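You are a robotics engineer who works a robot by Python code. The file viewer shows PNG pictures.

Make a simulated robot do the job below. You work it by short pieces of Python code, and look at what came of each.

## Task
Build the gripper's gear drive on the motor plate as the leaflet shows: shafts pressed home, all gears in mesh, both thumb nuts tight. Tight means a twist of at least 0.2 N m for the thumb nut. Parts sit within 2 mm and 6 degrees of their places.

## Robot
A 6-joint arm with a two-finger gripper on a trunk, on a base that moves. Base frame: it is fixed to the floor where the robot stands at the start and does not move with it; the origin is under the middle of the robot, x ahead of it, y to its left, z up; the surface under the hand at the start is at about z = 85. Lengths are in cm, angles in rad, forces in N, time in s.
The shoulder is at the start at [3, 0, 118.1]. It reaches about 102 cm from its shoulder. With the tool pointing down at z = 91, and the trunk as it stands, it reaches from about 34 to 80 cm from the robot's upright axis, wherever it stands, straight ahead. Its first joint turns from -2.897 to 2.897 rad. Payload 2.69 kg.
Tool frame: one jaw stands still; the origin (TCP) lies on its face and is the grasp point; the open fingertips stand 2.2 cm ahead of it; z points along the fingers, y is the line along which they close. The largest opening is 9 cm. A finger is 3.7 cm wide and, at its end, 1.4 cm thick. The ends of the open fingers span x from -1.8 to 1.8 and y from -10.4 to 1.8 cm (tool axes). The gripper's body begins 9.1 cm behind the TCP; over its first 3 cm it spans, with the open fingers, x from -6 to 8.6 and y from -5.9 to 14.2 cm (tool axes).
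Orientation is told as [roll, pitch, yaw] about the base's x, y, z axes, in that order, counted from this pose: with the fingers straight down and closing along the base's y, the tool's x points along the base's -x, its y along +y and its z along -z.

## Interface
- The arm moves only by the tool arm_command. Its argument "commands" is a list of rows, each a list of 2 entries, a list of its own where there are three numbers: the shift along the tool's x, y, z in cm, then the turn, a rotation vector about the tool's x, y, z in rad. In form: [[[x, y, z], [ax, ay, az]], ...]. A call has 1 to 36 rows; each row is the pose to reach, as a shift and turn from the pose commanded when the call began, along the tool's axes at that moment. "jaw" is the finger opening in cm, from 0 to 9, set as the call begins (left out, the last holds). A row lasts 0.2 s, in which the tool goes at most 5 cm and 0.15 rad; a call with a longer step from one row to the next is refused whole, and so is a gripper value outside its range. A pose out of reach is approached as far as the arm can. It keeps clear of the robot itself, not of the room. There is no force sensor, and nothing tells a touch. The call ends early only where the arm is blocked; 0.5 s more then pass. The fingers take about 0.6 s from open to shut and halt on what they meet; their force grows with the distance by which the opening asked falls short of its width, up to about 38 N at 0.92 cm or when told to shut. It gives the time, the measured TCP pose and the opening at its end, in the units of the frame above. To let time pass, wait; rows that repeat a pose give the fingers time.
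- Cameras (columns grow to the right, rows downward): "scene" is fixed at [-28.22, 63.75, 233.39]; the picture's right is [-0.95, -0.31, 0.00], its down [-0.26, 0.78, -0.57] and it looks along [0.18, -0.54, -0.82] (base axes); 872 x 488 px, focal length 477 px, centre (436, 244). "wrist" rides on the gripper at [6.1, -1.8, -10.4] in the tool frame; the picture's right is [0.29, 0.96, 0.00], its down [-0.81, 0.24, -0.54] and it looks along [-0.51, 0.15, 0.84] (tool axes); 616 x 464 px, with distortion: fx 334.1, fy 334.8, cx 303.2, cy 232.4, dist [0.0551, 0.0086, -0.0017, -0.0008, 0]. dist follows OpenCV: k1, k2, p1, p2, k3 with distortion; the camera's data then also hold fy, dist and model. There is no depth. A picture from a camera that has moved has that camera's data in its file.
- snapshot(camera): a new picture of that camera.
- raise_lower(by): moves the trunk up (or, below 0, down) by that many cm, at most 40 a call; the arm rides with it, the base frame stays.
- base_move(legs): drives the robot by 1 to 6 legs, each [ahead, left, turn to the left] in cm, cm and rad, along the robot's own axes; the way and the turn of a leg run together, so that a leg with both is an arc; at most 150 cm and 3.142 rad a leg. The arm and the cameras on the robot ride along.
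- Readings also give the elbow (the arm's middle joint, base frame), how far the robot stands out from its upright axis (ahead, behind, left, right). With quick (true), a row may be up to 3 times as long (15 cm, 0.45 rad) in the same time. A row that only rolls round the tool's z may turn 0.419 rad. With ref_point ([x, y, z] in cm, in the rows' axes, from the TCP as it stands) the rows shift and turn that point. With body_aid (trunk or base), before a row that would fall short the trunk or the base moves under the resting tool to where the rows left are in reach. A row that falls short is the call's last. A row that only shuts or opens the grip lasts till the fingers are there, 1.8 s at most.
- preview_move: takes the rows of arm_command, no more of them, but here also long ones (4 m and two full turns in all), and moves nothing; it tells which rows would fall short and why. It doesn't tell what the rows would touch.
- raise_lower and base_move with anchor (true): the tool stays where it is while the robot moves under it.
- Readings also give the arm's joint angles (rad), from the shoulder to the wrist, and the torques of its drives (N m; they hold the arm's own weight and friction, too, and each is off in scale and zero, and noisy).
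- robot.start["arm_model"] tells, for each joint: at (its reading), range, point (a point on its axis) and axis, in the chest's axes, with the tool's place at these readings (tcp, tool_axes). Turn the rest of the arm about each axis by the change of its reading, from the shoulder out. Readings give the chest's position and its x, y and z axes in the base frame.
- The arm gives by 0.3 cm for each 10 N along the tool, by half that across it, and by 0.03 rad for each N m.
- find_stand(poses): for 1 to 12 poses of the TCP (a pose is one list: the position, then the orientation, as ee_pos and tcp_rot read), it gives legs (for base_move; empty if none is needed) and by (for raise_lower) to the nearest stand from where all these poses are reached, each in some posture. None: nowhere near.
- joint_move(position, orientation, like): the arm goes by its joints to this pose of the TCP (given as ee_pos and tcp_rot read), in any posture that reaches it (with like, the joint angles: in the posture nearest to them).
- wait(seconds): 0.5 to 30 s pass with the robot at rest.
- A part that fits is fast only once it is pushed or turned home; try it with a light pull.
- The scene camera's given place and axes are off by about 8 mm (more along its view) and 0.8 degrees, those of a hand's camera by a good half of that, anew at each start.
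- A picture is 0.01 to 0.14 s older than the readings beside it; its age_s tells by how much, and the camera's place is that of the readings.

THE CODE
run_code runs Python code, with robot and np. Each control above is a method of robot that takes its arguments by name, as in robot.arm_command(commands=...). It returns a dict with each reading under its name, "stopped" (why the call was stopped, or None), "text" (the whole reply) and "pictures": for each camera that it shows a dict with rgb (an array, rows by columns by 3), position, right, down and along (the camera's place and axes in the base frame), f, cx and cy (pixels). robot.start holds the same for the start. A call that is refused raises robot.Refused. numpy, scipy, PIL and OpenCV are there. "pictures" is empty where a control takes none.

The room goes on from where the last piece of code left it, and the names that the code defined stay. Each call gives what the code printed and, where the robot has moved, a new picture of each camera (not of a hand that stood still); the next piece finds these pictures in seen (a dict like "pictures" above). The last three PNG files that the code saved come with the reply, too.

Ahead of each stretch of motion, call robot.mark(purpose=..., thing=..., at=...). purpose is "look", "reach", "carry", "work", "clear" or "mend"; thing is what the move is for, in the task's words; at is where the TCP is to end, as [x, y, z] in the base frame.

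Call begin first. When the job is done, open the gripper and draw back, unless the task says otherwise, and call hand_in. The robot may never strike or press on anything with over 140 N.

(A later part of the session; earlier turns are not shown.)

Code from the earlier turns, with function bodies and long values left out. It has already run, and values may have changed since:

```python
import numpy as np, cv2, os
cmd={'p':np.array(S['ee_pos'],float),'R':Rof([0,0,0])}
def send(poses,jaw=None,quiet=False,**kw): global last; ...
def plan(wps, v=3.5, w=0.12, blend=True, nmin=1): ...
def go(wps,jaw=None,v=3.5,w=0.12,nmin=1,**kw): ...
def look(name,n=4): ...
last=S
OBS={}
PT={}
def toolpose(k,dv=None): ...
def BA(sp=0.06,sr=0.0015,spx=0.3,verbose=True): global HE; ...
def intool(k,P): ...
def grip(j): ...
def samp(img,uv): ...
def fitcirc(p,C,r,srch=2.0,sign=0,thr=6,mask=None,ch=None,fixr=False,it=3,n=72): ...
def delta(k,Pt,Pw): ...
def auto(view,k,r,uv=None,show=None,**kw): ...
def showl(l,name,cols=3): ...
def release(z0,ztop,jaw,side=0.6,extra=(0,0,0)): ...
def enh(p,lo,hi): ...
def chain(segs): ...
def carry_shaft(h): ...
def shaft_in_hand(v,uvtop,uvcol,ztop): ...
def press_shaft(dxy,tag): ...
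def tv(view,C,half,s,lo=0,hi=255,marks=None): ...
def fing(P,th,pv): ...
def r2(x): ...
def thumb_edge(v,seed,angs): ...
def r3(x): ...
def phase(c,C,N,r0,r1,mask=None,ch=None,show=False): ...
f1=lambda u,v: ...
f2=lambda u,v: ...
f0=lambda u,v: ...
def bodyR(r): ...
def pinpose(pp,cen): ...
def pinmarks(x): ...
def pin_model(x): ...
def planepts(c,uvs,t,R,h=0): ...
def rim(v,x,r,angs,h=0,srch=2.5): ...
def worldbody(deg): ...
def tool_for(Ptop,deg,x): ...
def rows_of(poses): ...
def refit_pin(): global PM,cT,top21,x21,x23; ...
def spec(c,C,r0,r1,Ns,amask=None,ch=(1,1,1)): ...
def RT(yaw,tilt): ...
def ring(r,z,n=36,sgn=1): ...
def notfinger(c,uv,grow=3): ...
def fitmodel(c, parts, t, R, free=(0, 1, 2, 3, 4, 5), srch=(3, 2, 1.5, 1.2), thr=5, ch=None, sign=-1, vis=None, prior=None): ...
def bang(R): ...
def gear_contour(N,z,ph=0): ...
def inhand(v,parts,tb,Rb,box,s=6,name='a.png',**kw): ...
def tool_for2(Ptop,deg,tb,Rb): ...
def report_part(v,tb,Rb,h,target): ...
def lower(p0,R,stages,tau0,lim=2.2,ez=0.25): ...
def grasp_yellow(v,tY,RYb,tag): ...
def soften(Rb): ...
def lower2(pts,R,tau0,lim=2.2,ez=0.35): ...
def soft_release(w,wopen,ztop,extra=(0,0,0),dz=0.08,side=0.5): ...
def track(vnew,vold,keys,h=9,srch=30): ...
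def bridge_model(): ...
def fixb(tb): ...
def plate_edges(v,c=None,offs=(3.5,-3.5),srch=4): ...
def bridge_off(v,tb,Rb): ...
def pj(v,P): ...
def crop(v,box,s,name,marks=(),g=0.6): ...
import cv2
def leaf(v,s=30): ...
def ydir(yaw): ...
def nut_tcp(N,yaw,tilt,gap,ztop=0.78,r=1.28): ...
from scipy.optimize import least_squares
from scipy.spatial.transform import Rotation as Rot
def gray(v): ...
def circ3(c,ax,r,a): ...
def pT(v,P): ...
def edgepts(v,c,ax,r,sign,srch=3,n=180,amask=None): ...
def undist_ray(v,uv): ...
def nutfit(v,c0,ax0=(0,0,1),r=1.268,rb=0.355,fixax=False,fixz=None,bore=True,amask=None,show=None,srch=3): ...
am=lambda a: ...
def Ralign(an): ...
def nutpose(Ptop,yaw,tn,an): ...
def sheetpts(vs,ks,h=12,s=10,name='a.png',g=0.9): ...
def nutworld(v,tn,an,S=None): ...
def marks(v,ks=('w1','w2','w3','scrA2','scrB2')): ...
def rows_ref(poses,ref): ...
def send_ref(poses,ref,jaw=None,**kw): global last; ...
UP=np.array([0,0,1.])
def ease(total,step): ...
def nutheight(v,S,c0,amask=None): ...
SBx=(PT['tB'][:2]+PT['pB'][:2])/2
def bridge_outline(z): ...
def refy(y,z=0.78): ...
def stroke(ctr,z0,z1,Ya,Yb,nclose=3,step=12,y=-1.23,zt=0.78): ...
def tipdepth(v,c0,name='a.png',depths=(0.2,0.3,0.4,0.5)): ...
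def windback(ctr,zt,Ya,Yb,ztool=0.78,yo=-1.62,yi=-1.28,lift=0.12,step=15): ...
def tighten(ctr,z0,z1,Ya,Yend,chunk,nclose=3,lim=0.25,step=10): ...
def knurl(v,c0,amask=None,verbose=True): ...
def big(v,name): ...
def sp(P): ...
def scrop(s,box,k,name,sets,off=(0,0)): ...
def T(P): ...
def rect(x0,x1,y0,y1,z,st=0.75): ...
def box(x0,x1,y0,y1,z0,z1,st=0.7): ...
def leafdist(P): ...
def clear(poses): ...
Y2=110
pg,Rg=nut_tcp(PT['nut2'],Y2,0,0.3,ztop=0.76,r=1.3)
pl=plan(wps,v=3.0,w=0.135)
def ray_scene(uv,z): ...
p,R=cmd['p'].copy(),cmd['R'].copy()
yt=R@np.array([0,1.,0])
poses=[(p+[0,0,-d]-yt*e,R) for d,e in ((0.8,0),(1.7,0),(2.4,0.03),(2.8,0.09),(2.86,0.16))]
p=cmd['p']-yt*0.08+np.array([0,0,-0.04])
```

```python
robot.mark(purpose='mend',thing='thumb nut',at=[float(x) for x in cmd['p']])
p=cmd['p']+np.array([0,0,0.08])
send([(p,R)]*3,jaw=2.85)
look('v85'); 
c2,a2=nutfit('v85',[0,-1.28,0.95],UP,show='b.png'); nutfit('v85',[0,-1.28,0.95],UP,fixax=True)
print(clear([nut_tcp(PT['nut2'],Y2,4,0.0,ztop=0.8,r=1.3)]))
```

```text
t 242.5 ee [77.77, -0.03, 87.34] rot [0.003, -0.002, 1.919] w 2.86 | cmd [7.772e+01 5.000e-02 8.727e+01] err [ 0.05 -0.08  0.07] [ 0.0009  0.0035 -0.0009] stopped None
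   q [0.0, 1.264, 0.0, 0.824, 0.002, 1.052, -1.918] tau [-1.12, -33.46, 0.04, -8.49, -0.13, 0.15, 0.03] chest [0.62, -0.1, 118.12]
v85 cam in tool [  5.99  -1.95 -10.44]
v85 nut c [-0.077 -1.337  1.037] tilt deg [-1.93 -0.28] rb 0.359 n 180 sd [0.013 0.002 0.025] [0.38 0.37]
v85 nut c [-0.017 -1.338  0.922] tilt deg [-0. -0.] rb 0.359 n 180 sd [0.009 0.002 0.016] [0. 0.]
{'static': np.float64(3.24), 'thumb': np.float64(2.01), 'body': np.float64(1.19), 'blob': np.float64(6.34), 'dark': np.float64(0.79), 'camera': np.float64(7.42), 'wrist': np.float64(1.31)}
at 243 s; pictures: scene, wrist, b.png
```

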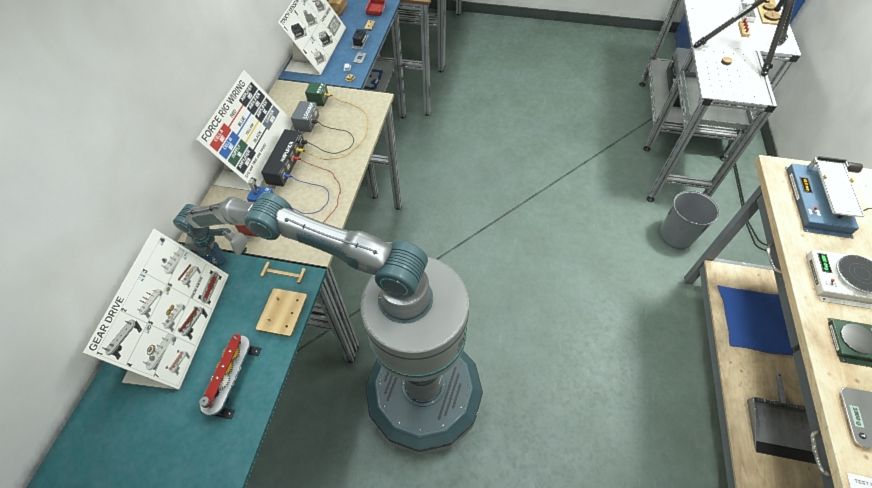

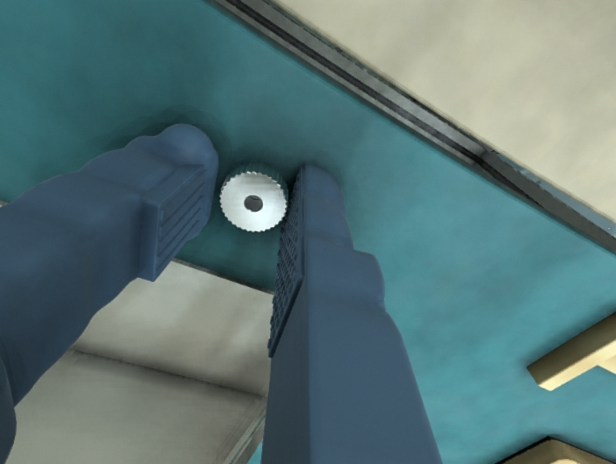

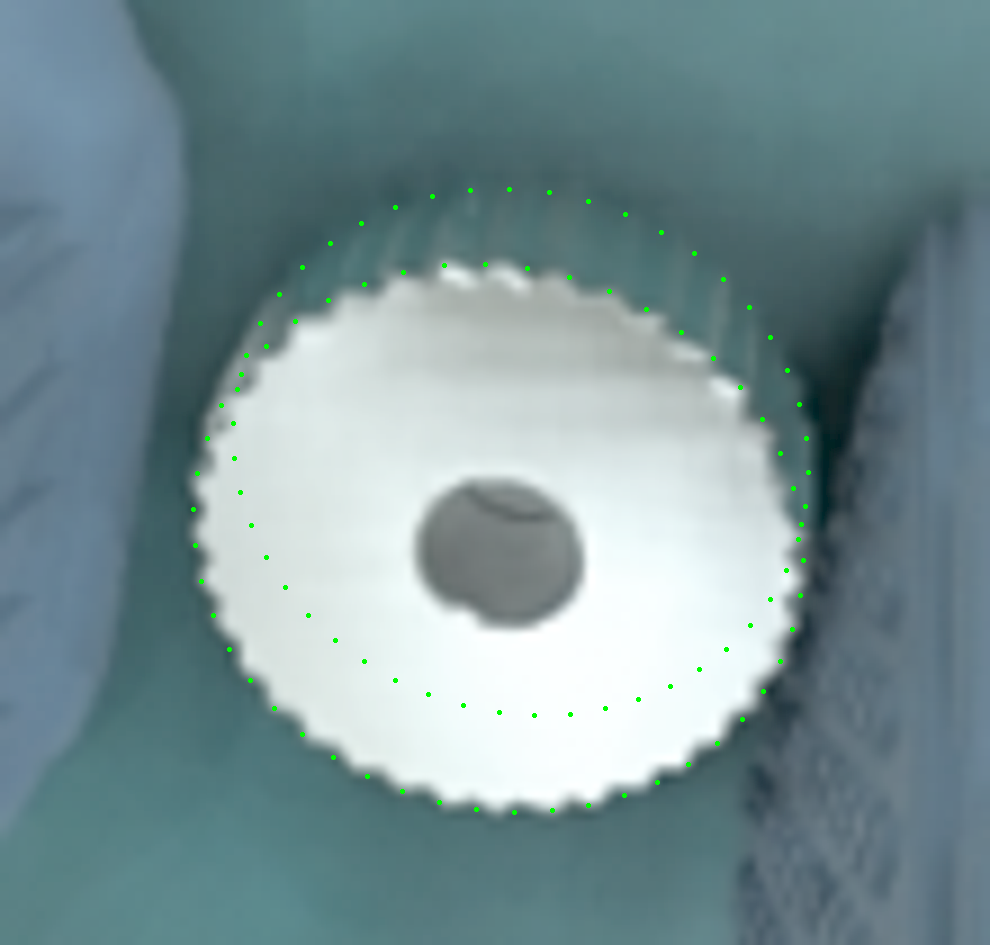

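```python
piv=np.array([0,0,0.85]); Pw=cmd['p']+R@piv
R4=RT(Y2,4); R2=RT(Y2,2)
poses=[(Pw-R2@piv+[0,0,-0.06],R2),(Pw-R4@piv+[0,0,-0.13],R4)]
print(clear(poses))
send(poses)
look('v86'); 
c2,a2=nutfit('v86',[0,-1.3,0.75],(0,-0.07,1),show='b.png'); nutfit('v86',[0,-1.3,0.75],(0,-0.07,1),fixax=True);
```

```text
{'static': np.float64(3.23), 'thumb': np.float64(2.01), 'body': np.float64(1.19), 'blob': np.float64(6.28), 'dark': np.float64(0.74), 'camera': np.float64(7.42), 'wrist': np.float64(1.26)}
t 243.2 ee [77.82, 0.12, 87.2] rot [0.069, 0.004, 1.92] w 2.86 | cmd [7.778e+01 7.000e-02 8.714e+01] err [0.04 0.05 0.06] [-0.0035 -0.0021  0.0001] stopped None
   q [-0.01, 1.332, 0.0, 0.684, -0.028, 1.187, -1.897] tau [-0.66, -34.99, 0.15, -8.54, -0.2, 0.24, 0.04] chest [0.65, -0.08, 118.11]
v86 cam in tool [  6.07  -1.98 -10.36]
v86 nut c [ 1.000e-03 -1.303e+00  7.710e-01] tilt deg [-1.76 -5.08] rb 0.359 n 180 sd [0.014 0.002 0.026] [0.39 0.38]
v86 nut c [ 0.053 -1.305  0.673] tilt deg [-0.   -4.01] rb 0.358 n 180 sd [0.01  0.002 0.017] [0.01 0.01]
at 243 s; pictures: scene, wrist, b.png
```

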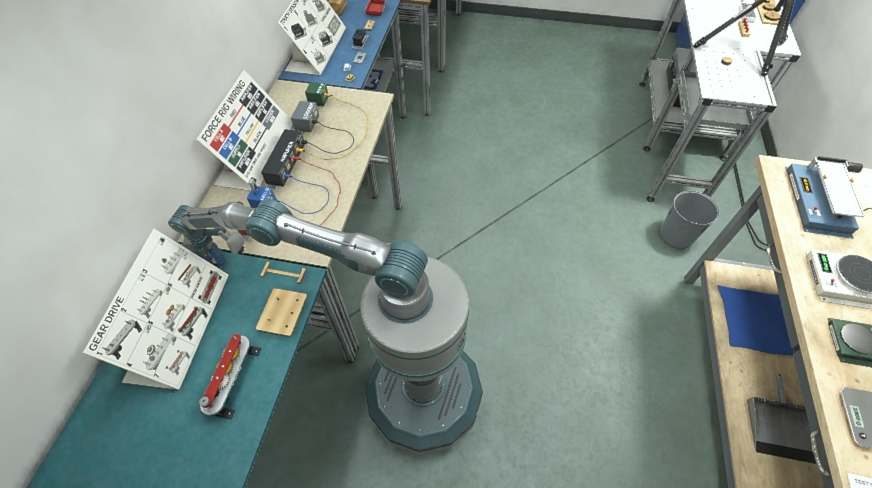

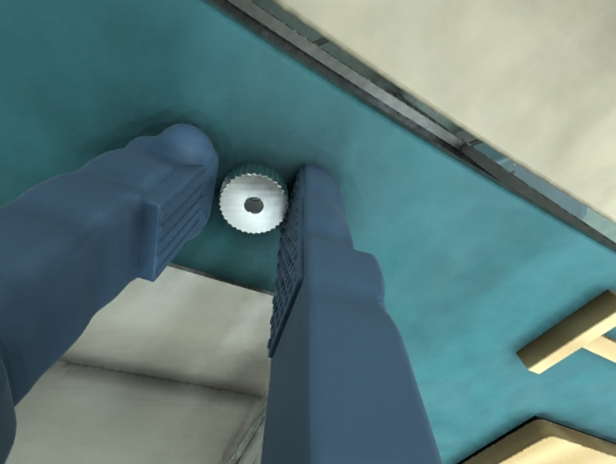

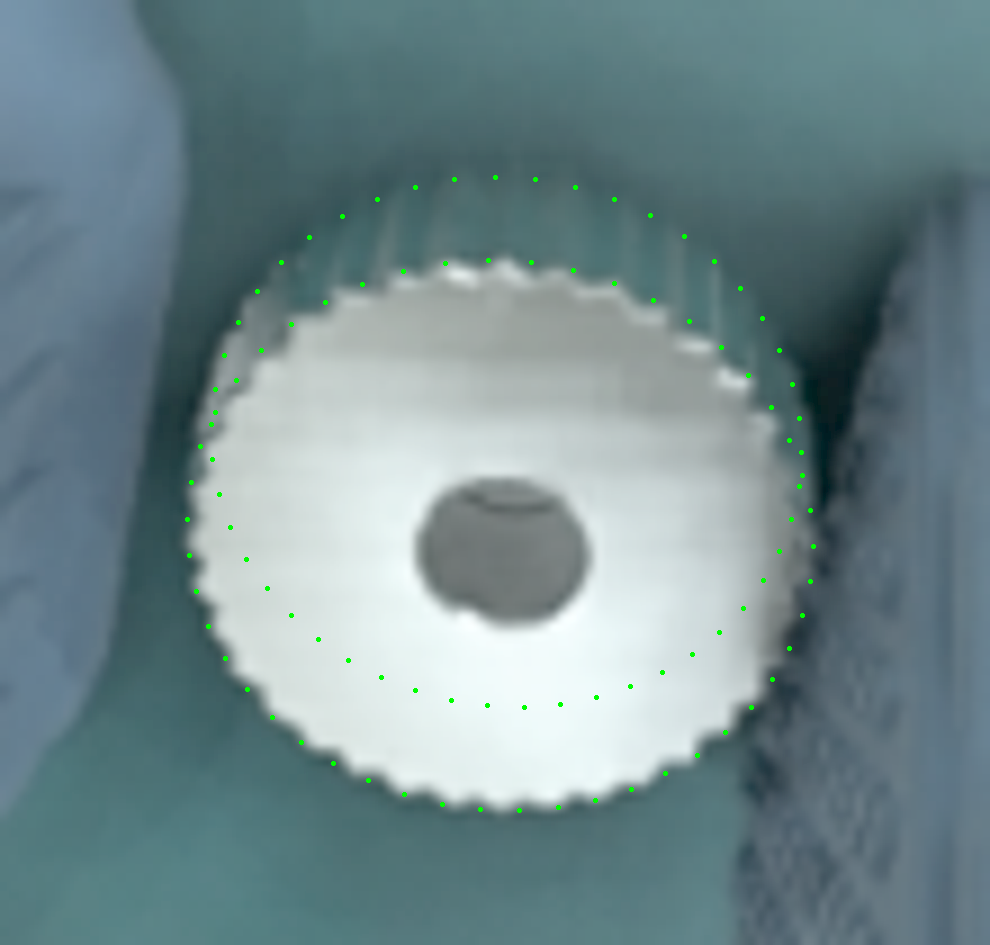

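```python
robot.mark(purpose='reach',thing='thumb nut',at=[float(x) for x in cmd['p']])
grip(0)
look('v87'); 
c2,a2=nutfit('v87',[0,-1.22,0.72],(0,-0.07,1),show='b.png')
```

```text
t 243.8 ee [77.89, 0.17, 87.32] rot [0.071, 0.004, 1.92] w 2.43 | cmd [7.778e+01 7.000e-02 8.714e+01] err [0.11 0.1  0.18] [-0.0042 -0.0003  0.0001] stopped None
   q [-0.009, 1.335, 0.0, 0.677, -0.028, 1.192, -1.899] tau [-0.86, -34.05, 0.12, -7.87, -0.14, 0.23, 0.02] chest [0.62, -0.09, 118.12]
v87 cam in tool [  6.15  -1.89 -10.24]
v87 nut c [-0.081 -1.175  0.831] tilt deg [-2.49 -6.43] rb 0.360 n 179 sd [0.018 0.003 0.033] [0.49 0.47]
at 244 s; pictures: scene, wrist, b.png
```

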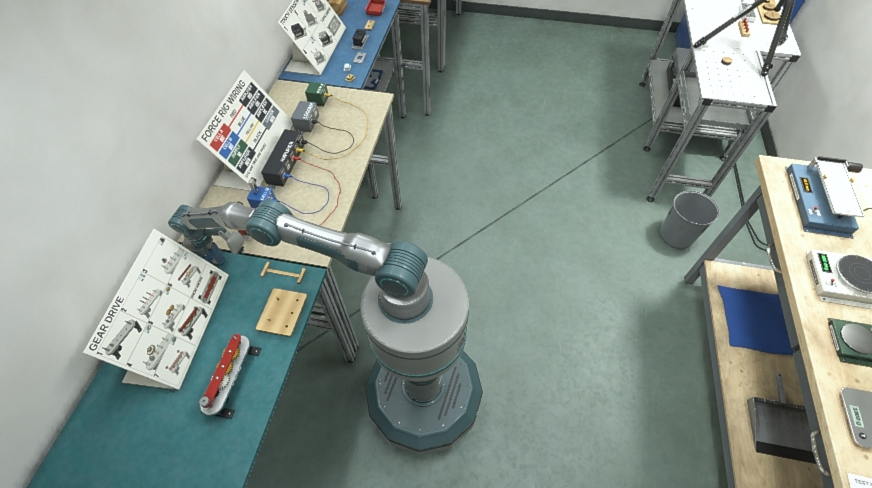

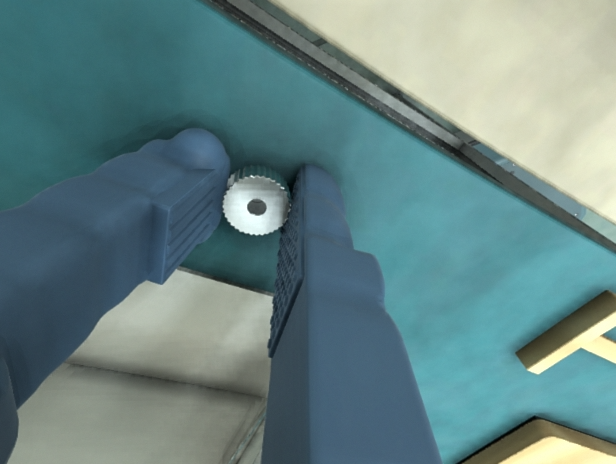

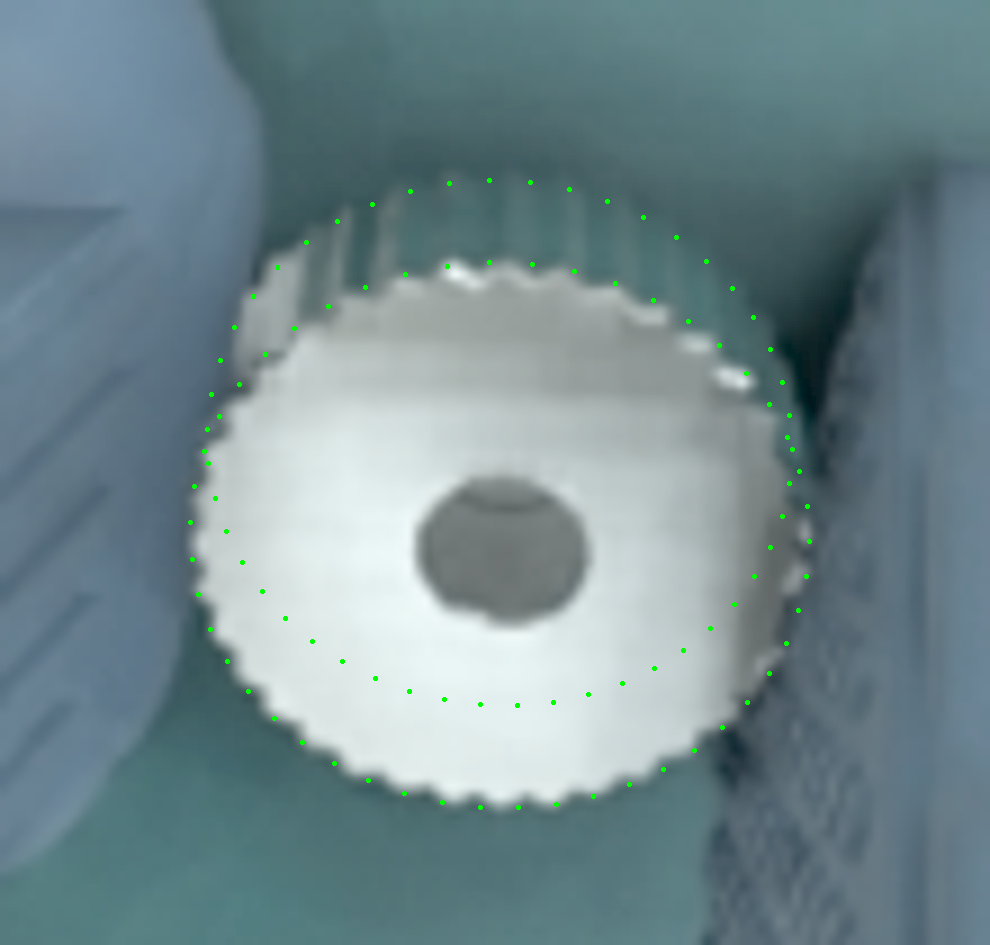

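```python
SAx=(PT['tA'][:2]+PT['pA'][:2])/2; print(SAx,PT['tA'],PT['pA'])
tn=np.array([-0.04,-1.18,0.76]); an=np.array([-0.014,-0.11,1.]); an/=np.linalg.norm(an)
Y0=195.
ph,Rh=nutpose(np.r_[SAx-[0.05,0.06],95.73+4.6],Y0,tn,an)
p=cmd['p'].copy()
wps=[(p+[-0.4,-0.15,2.0],RT(Y2,4)),(np.array([71.0,0.0,95.0]),RT(122,4.5)),(np.array([60.0,11.0,101.2]),RT(160,5.5)),(ph,Rh)]
pl=plan(wps,v=2.8,w=0.13)
print(len(pl),clear(pl))
pv=robot.preview_move(commands=rows_ref(pl,[0,0,0]))['text']; print(pv[:200])
if 'every row' in pv:
    robot.mark(purpose='carry',thing='thumb nut',at=[float(ph[0]),float(ph[1]),97.3])
    send(pl)
    look('v88'); big('v88','a.png')
    c2,a2=nutfit('v88',tn,an,show='b.png')
    print(auto('v88','tA',0.2,sign=-1,srch=3)); marks('v88',('scrA2',))
    sheetpts(['v88'],['tA','scrA2','scrA','w1','w2'],name='c.png')
```

```text
[50.55368522 27.08400344] [50.55150227 27.09468753 95.70983105] [50.55586818 27.07331935 93.91083739]
18 {'static': np.float64(3.12), 'thumb': np.float64(0.11), 'body': np.float64(0.87), 'blob': np.float64(7.23), 'dark': np.float64(1.69), 'camera': np.float64(6.82), 'wrist': np.float64(2.23)}
every row is in reach
t 248.5 ee [50.78, 26.06, 101.24] rot [0.113, 0.011, -2.881] w 2.43 | cmd [ 50.81  25.98 101.21] err [-0.03  0.08  0.03] [-0.0041  0.0019 -0.002 ] stopped None
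   q [-0.55, 0.592, 0.0, 1.792, -0.159, 0.78, -2.74] tau [-0.99, -24.15, 0.05, -7.19, -0.16, 0.21, 0.01] chest [0.22, 0.18, 118.03]
v88 cam in tool [  6.24  -1.88 -10.39]
v88 nut c [-0.122 -1.186  0.875] tilt deg [-1.57 -5.65] rb 0.355 n 180 sd [0.011 0.002 0.019] [0.29 0.29]
v88 tA r 0.205 n 72 sd 0.005 uv [258.7 160.6] off [-0.01 -0.03  0.  ]
(array([50.54528648, 27.06270506, 95.70983105]), np.float64(0.20512632824694818))
v88 scrA2 r 0.162 n 72 sd 0.005 uv [278.9  54.6] off [-0.04 -0.02  0.  ]
at 249 s; pictures: scene, wrist, a.png, b.png, c.png
```

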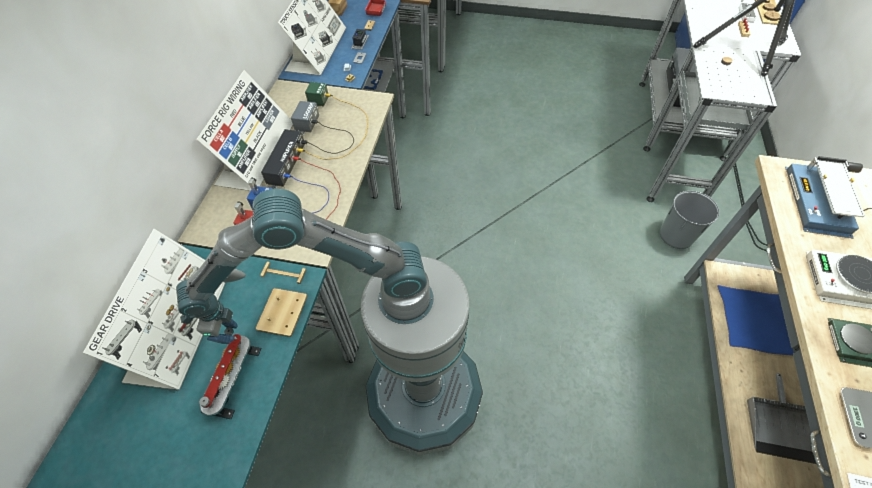

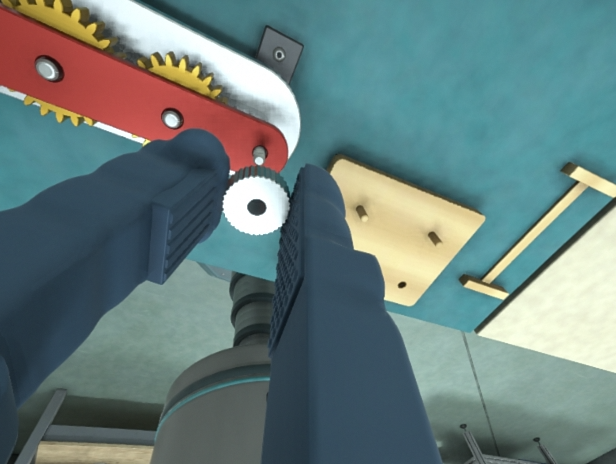

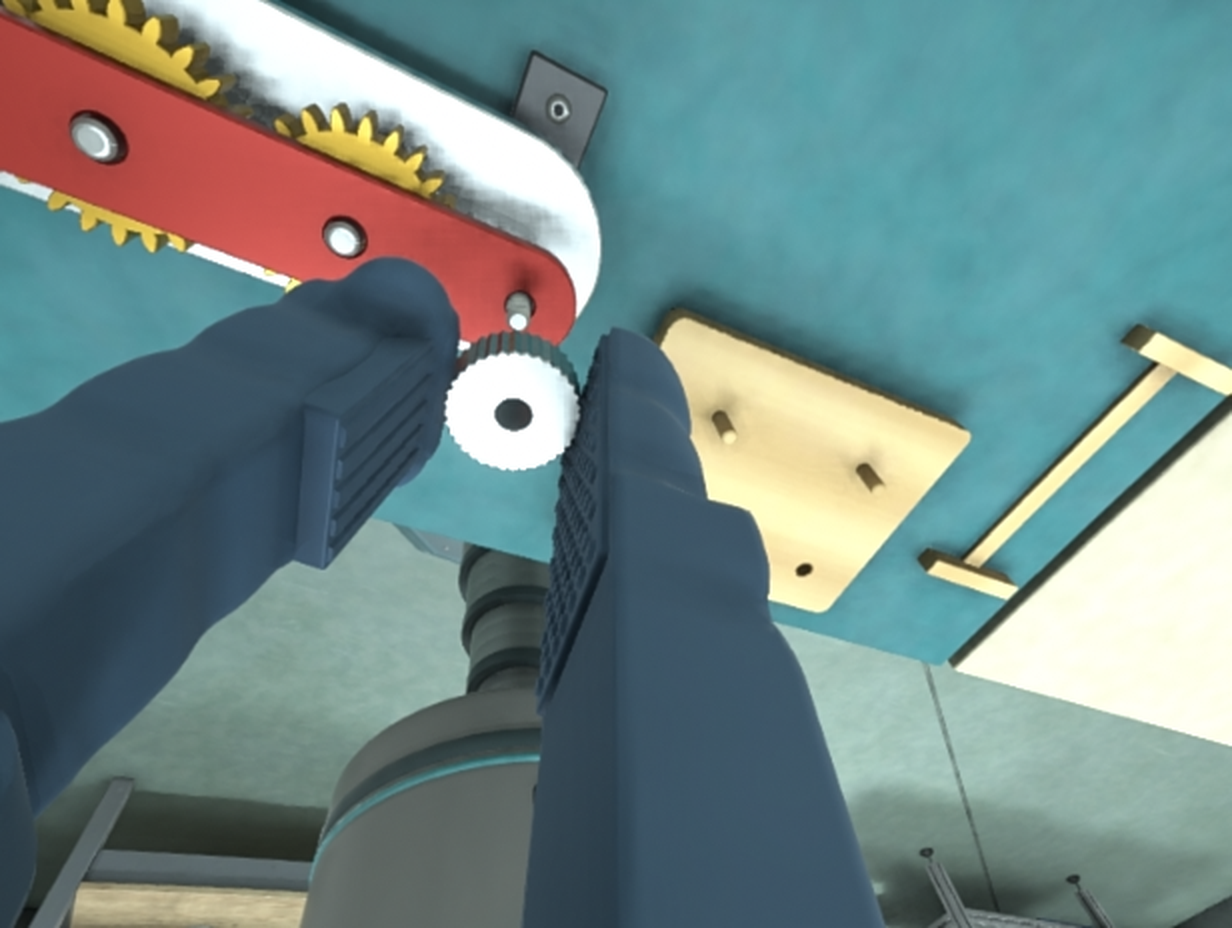

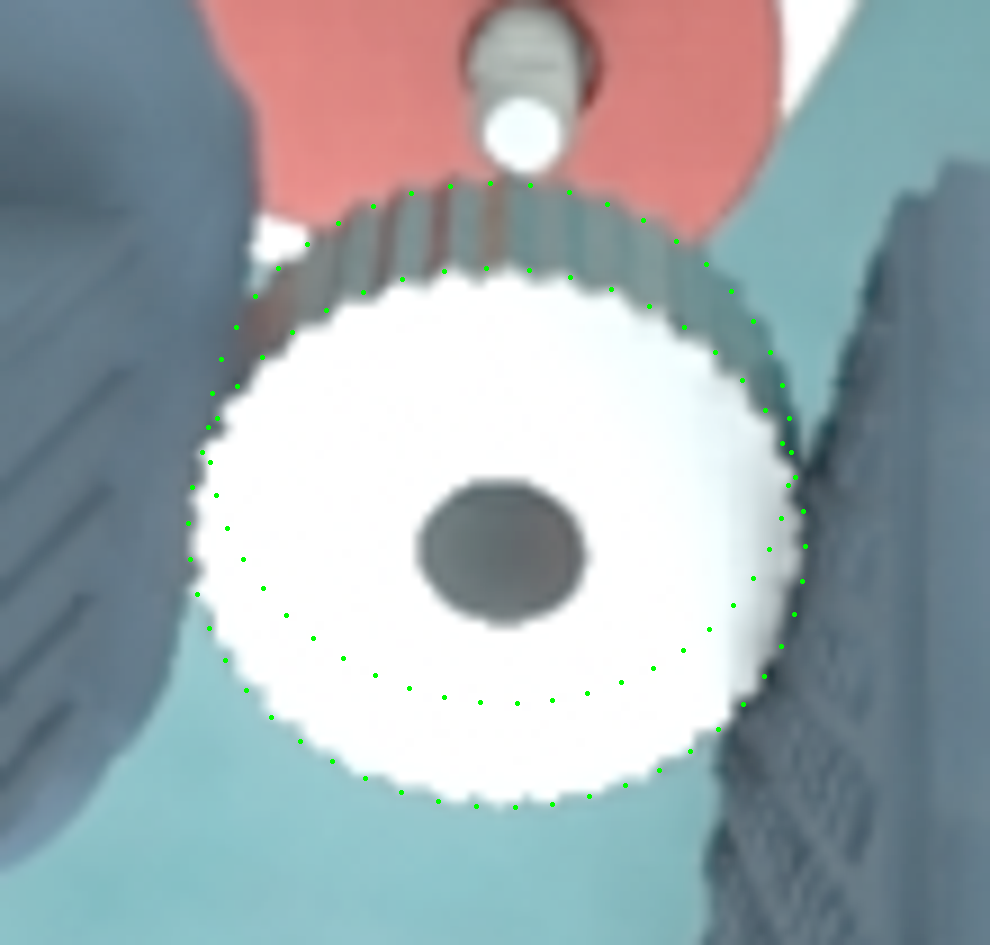

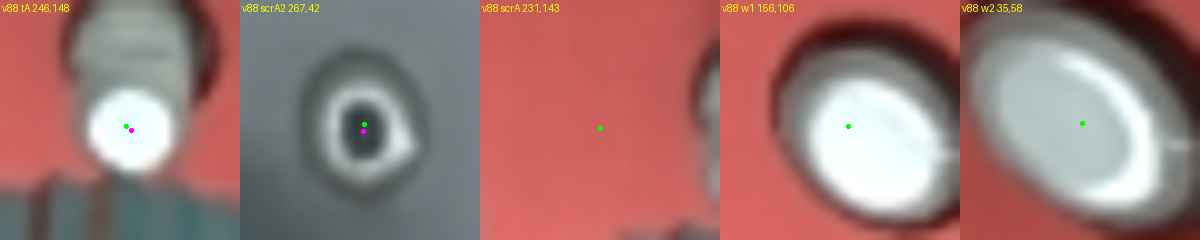

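```python
s3=np.mean([robot.snapshot(camera='scene')['pictures']['scene']['rgb'].astype(float) for _ in range(4)],0)
g0=robot.start['pictures']['scene']['rgb'].astype(np.float32).mean(2); g3=s3.astype(np.float32).mean(2)
for nm,(x0,y0,x1,y1) in {'leaf top right':(142,224,168,250),'leaf top left':(78,335,110,362),'leaf bottom left':(150,368,190,394),'ref bench':(300,80,335,110)}.items():
    W=np.eye(2,3,dtype=np.float32)
    cc,W=cv2.findTransformECC(g0[y0:y1,x0:x1],g3[y0:y1,x0:x1],W,cv2.MOTION_TRANSLATION); print(nm,np.round(W[:,2],2),round(cc,3))
PT['x1']=np.r_[PT['h1'][:2],94.85]; PT['x2']=np.r_[PT['h2'][:2],94.85]
auto('v88','x1',0.3,sign=-1,srch=4); auto('v88','x2',0.3,sign=-1,srch=4)
BA(verbose=False)
tn=np.array([-0.085,-1.185,0.81]); an=np.array([-0.018,-0.103,1.]); an/=np.linalg.norm(an)
nutworld('v88',tn,an,'tA'); print(PT['x1'],PT['x2'],PT['h1'],PT['h2'],PT['w1'],PT['w2'])
sheetpts(['v88'],['tA','scrA2','x1','x2'],h=18,s=8,name='c.png')
```

```text
leaf top right [-0.01 -0.  ] 0.999
leaf top left [0. 0.] 1.0
leaf bottom left [-0.04  0.09] 0.999
ref bench [-0.    0.01] 1.0
v88 x1 r 0.293 n 70 sd 0.013 uv [171.1 120.2] off [-0.02 -0.11  0.  ]
v88 x2 r 0.306 n 67 sd 0.01 uv [45.3 69.8] off [-0.01 -0.08  0.  ]
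cost 169.1 HE [ 0.2159  0.5398 -0.0843 -0.0033 -0.007  -0.0025] sd [0.0198 0.0197 0.1255 0.0007 0.0006 0.0007]
v88 top [ 50.498  27.174 100.306] bottom [50.492 27.158 98.876] axis [-0.0039 -0.0112 -0.9999] tcp-cmd [0.038 0.165 0.03 ]
   stud-bottom [ 0.06  -0.067 -3.167]
[49.99595155 31.44276991 94.85      ] [49.37201091 36.23490055 94.85      ] [49.99661732 31.43972936 91.13698203] [49.37297154 36.23257072 91.14127991] [49.98666834 31.46902181 94.79911741] [49.33292163 36.15629705 94.71265483]
at 249 s; pictures: c.png
```

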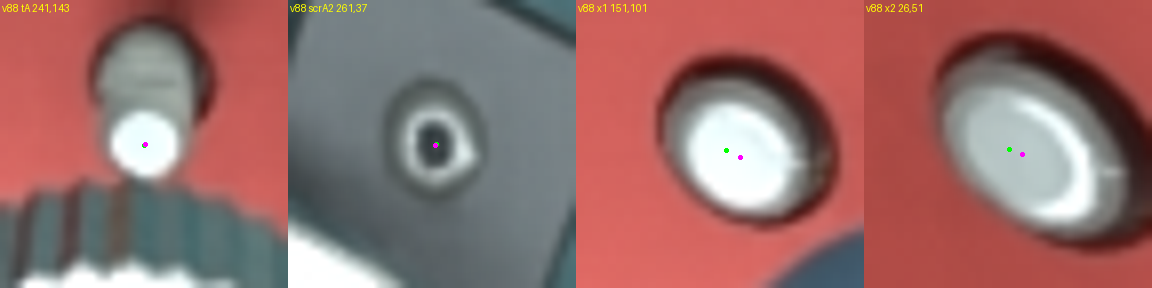

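```python
def ray_z(v,uv,z):
    p,R=toolpose(v); o,D=undist_ray(v,[uv]); o=p+R@o; d=R@D[0]; return o+d*(z-o[2])/d[2]
for k in('x1','x2'): PT[k]=ray_z('v88',OBS[('v88',k)],94.83)
print(PT['x1'],PT['x2'])
SAx=PT['tA'][:2]*0.7+PT['pA'][:2]*0.3
p1,R1=nutpose(np.r_[SAx-[0.04,0.12],97.40],Y0,tn,an)
go([(p1,R1)],v=1.0,w=0.04,nmin=4)
look('v89')
auto('v89','x1',0.295,sign=-1,srch=3); auto('v89','x2',0.305,sign=-1,srch=3); marks('v89',('scrA2',))
BA(verbose=False); nutworld('v89',tn,an,'tA'); print(PT['x1'],PT['x2'])
sheetpts(['v88','v89'],['scrA2','x1','x2'],h=18,s=8,name='c.png')
nutfit('v89',tn,an);
```

```text
[49.98628217 31.3632339  94.83      ] [49.37309773 36.18863763 94.83      ]
t 250.0 ee [50.68, 26.08, 98.29] rot [0.105, 0.018, -2.88] w 2.43 | cmd [50.86 25.92 98.33] err [-0.18  0.16 -0.04] [-0.0023 -0.0007 -0.0012] stopped None
   q [-0.545, 0.634, 0.0, 1.812, -0.162, 0.712, -2.733] tau [-1.14, -24.19, 0.04, -6.89, -0.22, 0.2, 0.0] chest [0.22, 0.18, 118.03]
v89 cam in tool [  6.26  -1.83 -10.51]
v89 x1 r 0.269 n 44 sd 0.01 uv [154.5 138.9] off [-0.05  0.09  0.  ]
v89 x2 r 0.305 n 33 sd 0.008 uv [ 0.7 81.5] off [-0.06  0.05  0.  ]
v89 scrA2 r 0.171 n 72 sd 0.006 uv [280.8  61.6] off [-0.1   0.11  0.  ]
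cost 171.6 HE [ 0.2134  0.5454 -0.0813 -0.0033 -0.007  -0.0023] sd [0.0195 0.0195 0.1251 0.0007 0.0006 0.0007]
v89 top [50.487 27.066 97.414] bottom [50.489 27.063 95.984] axis [ 0.0012 -0.0023 -1.    ] tcp-cmd [-0.029  0.103  0.017]
   stud-bottom [ 0.058  0.032 -0.276]
[49.73442957 31.42166736 94.1637743 ] [49.13748876 36.39042115 94.27796226]
v89 nut c [-0.132 -1.184  0.897] tilt deg [-1.84 -5.57] rb 0.355 n 180 sd [0.011 0.002 0.02 ] [0.3 0.3]
at 250 s; pictures: scene, wrist, c.png
```

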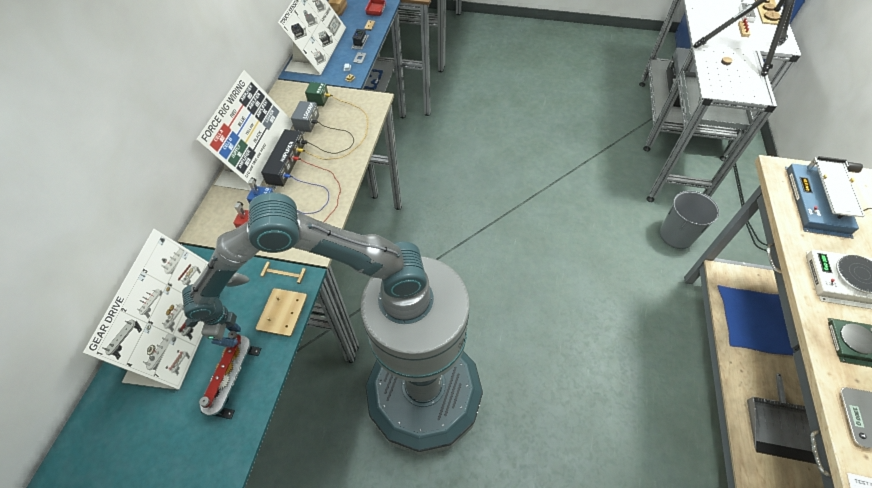

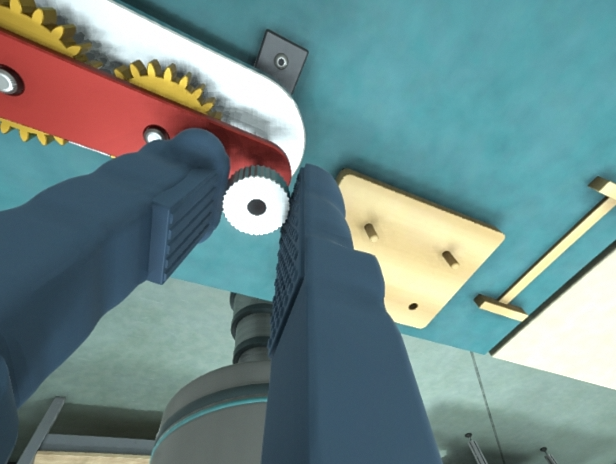

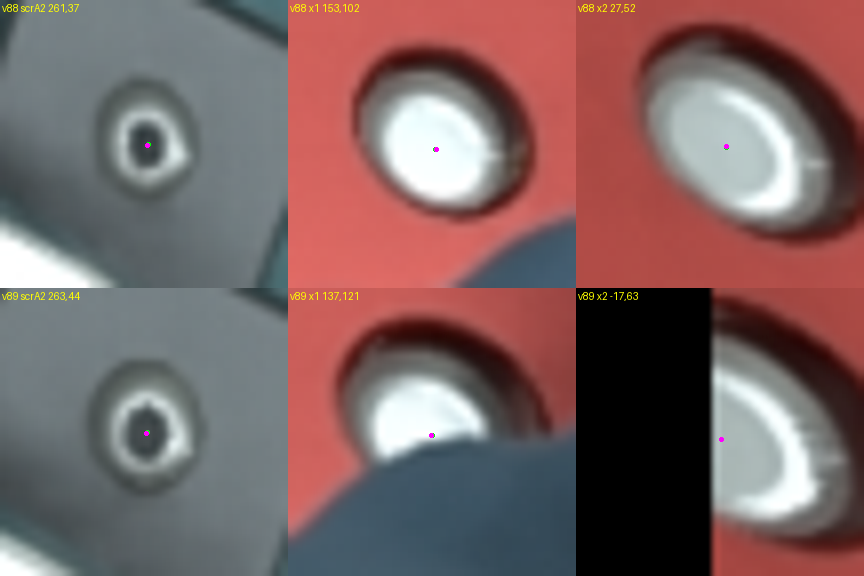

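```python
ob={k:OBS.pop(('v89',k)) for k in('x1','x2')}
BA(verbose=False)
for k in('x1','x2'): PT[k]=ray_z('v88',OBS[('v88',k)],94.83)
ob['scrA2']=OBS[('v89','scrA2')]
nutworld('v89',tn,an,'tA')
p,R=toolpose('v89')
def rs(x):
    Rr=Rot.from_rotvec(x[3:]).as_matrix()@R
    return np.r_[np.concatenate([(pT('v89',Rr.T@(PT[k]-p-x[:3]))[0]-uv)/0.4 for k,uv in ob.items()]),x[:3]/0.08,x[3:]/0.0015]
x=least_squares(rs,np.zeros(6)).x; print(np.round(x,3),np.round(rs(x)[:6],1))
bot=p+x[:3]+R@(tn+1.4*an); print(PT['tA']-bot)
```

```text
cost 171.3 HE [ 0.2139  0.5449 -0.0803 -0.0034 -0.007  -0.0023] sd [0.0195 0.0196 0.1251 0.0007 0.0006 0.0007]
v89 top [50.483 27.071 97.414] bottom [50.485 27.068 95.984] axis [ 0.0013 -0.0024 -1.    ] tcp-cmd [-0.033  0.109  0.017]
   stud-bottom [ 0.063  0.026 -0.276]
[ 0.005  0.003  0.088  0.    -0.    -0.   ] [ 0.1  0.8 -0.1 -0.5  0.2 -0.2]
[ 0.05803269  0.02359466 -0.3946989 ]
at 250 s; pictures: none, as the robot has not moved
```

```python
R1=cmd['R'].copy(); p0=cmd['p']+np.array([0.03,0.01,0])
tau0=-24.1
send([(p0+[0,0,-d],R1) for d in (0.2,0.4,0.55,0.7)])
d=0.7
while d<1.25:
    tau=last['joint torques'][1]; ez=last['ee_pos'][2]-cmd['p'][2]
    if tau>tau0+1.8 or ez>0.3: break
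    d+=0.2; send([(p0+[0,0,-d],R1)])
look('v90'); print(d)
marks('v90',('scrA2',)); BA(verbose=False); nutworld('v90',tn,an,'tA')
nutfit('v90',tn,an,show='b.png');
```

```text
t 251.7 ee [50.81, 25.97, 97.63] rot [0.105, 0.017, -2.88] w 2.43 | cmd [50.89 25.93 97.63] err [-0.08  0.04  0.  ] [-0.0025  0.0003 -0.0012] stopped None
   q [-0.543, 0.648, 0.0, 1.812, -0.164, 0.7, -2.733] tau [0.58, -24.93, -0.05, -7.96, -0.52, -0.41, 0.02] chest [0.2, 0.2, 118.03]
t 252.2 ee [50.84, 25.93, 97.53] rot [0.103, 0.012, -2.878] w 2.43 | cmd [50.89 25.93 97.43] err [-0.05 -0.    0.1 ] [-0.0019  0.0056  0.0009] stopped None
   q [-0.543, 0.653, 0.0, 1.808, -0.162, 0.7, -2.737] tau [0.61, -23.77, 0.2, -7.66, -0.59, -0.42, 0.03] chest [0.27, 0.17, 117.94]
t 252.8 ee [50.89, 26.06, 97.4] rot [0.104, 0.018, -2.879] w 2.43 | cmd [50.89 25.93 97.23] err [-0.    0.13  0.17] [-0.0013 -0.0004 -0.0002] stopped None
   q [-0.543, 0.654, 0.0, 1.812, -0.164, 0.693, -2.733] tau [-0.02, -24.17, 0.11, -6.61, -0.61, -0.24, 0.06] chest [0.3, 0.17, 117.94]
t 253.2 ee [50.77, 26.1, 97.08] rot [0.104, 0.018, -2.879] w 2.43 | cmd [50.89 25.93 97.03] err [-0.12  0.17  0.05] [-0.0013 -0.0004 -0.0002] stopped None
   q [-0.543, 0.656, 0.0, 1.813, -0.162, 0.686, -2.733] tau [0.48, -23.75, 0.1, -6.95, -0.68, -0.25, 0.11] chest [0.28, 0.17, 117.94]
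v90 cam in tool [  6.24  -1.72 -10.47]
1.2999999999999998
v90 scrA2 r 0.174 n 72 sd 0.006 uv [282.3  64.6] off [0.01 0.07 0.  ]
cost 171.8 HE [ 0.2108  0.546  -0.0748 -0.0034 -0.007  -0.0024] sd [0.0192 0.0194 0.1248 0.0007 0.0006 0.0007]
v90 top [50.49  27.071 96.197] bottom [50.491 27.07  94.767] axis [ 4.e-04 -8.e-04 -1.e+00] tcp-cmd [-0.054  0.098  0.098]
   stud-bottom [0.056 0.028 0.936]
v90 nut c [-0.137 -1.184  0.913] tilt deg [-2.7  -6.01] rb 0.355 n 180 sd [0.01  0.002 0.019] [0.29 0.29]
at 253 s; pictures: scene, wrist, b.png
```

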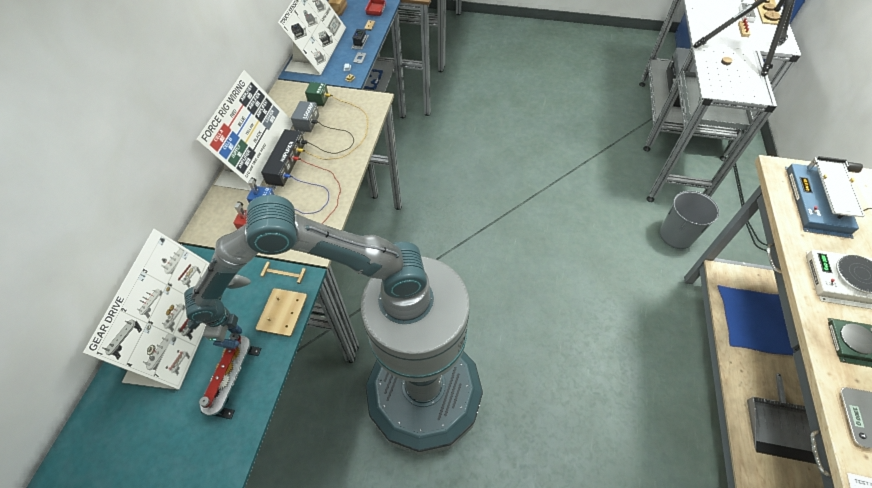

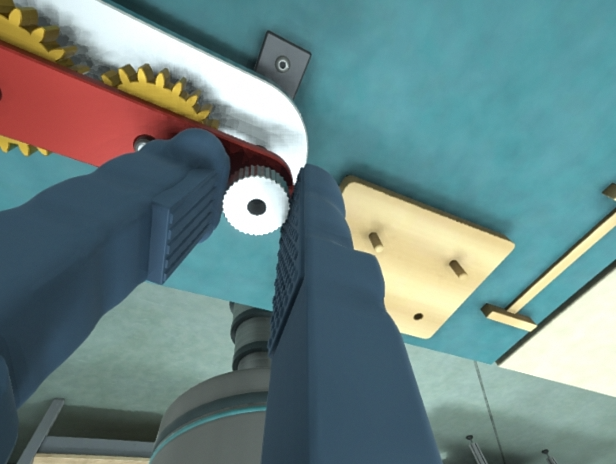

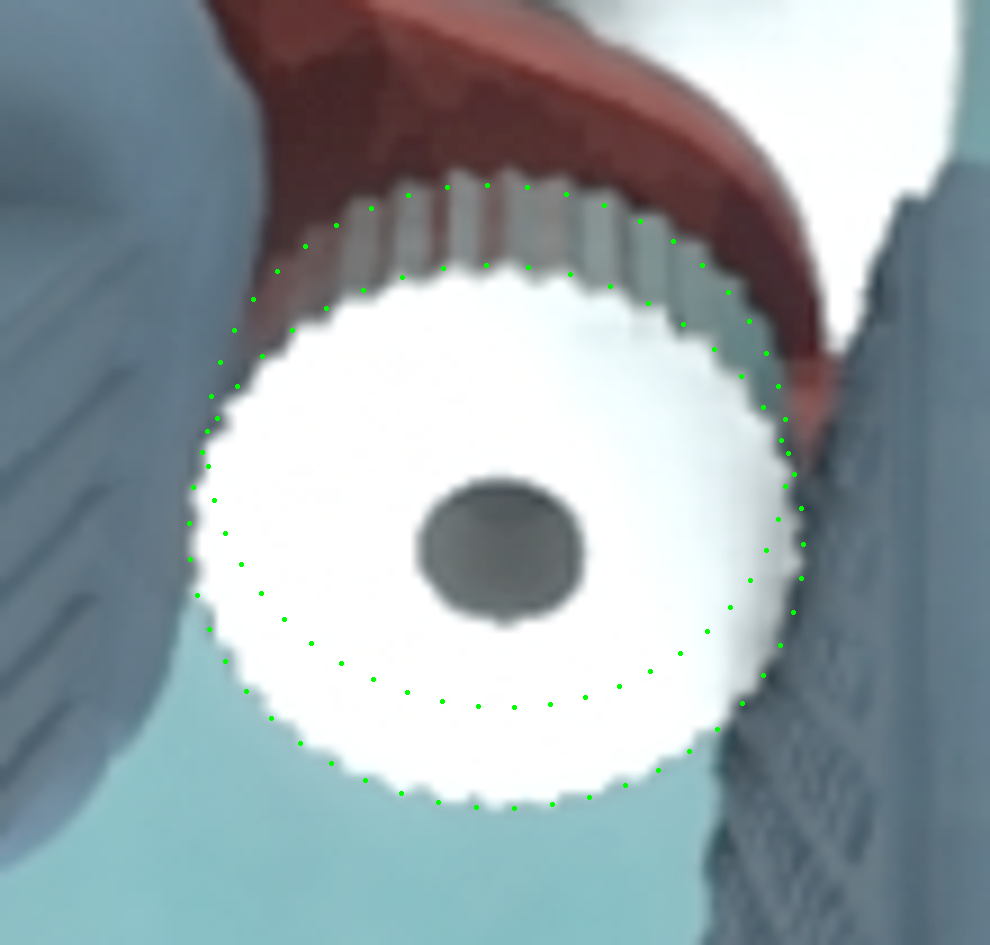

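```python
tn=np.array([-0.115,-1.185,0.86]); an=np.array([-0.025,-0.103,1.]); an/=np.linalg.norm(an)
top0=cmd['p']+cmd['R']@tn; print(top0)
ctr=SAx-np.array([0.02,0.10])
YeT=-125.
poses=[nutpose(np.r_[(top0[:2]+ctr)/2,top0[2]-0.08],Y0,tn,an)]
fs=ease(YeT-Y0,12)
poses+=[nutpose(np.r_[ctr,top0[2]-0.1-0.08*f],Y0+(YeT-Y0)*f,tn,an) for f in fs]
pv=robot.preview_move(commands=rows_ref(poses,tn),ref_point=tn.tolist())['text']; print(pv[:200],len(poses))
if 'every row' in pv:
    robot.mark(purpose='work',thing='thumb nut',at=[float(x) for x in poses[-1][0]])
    send_ref(poses,tn,quick=True)
    look('v91'); big('v91','a.png')
    nutfit('v91',tn,an,show='b.png');
```

```text
[50.51700982 26.96179676 96.04973403]
every row is in reach 29
t 259.4 ee [51.49, 26.46, 97.0] rot [0.094, 0.023, -2.182] w 2.43 | cmd [51.48 26.43 96.85] err [0.01 0.03 0.15] stopped None
   q [-0.532, 0.644, 0.0, 1.843, -0.138, 0.595, 2.827] tau [1.07, -22.43, 0.13, -7.08, -0.84, -0.84, -0.02]
v91 cam in tool [  6.07  -1.92 -10.41]
v91 nut c [-0.149 -1.181  0.958] tilt deg [-4.18 -6.27] rb 0.361 n 175 sd [0.014 0.002 0.025] [0.42 0.44]
at 259 s; pictures: scene, wrist, a.png, b.png
```

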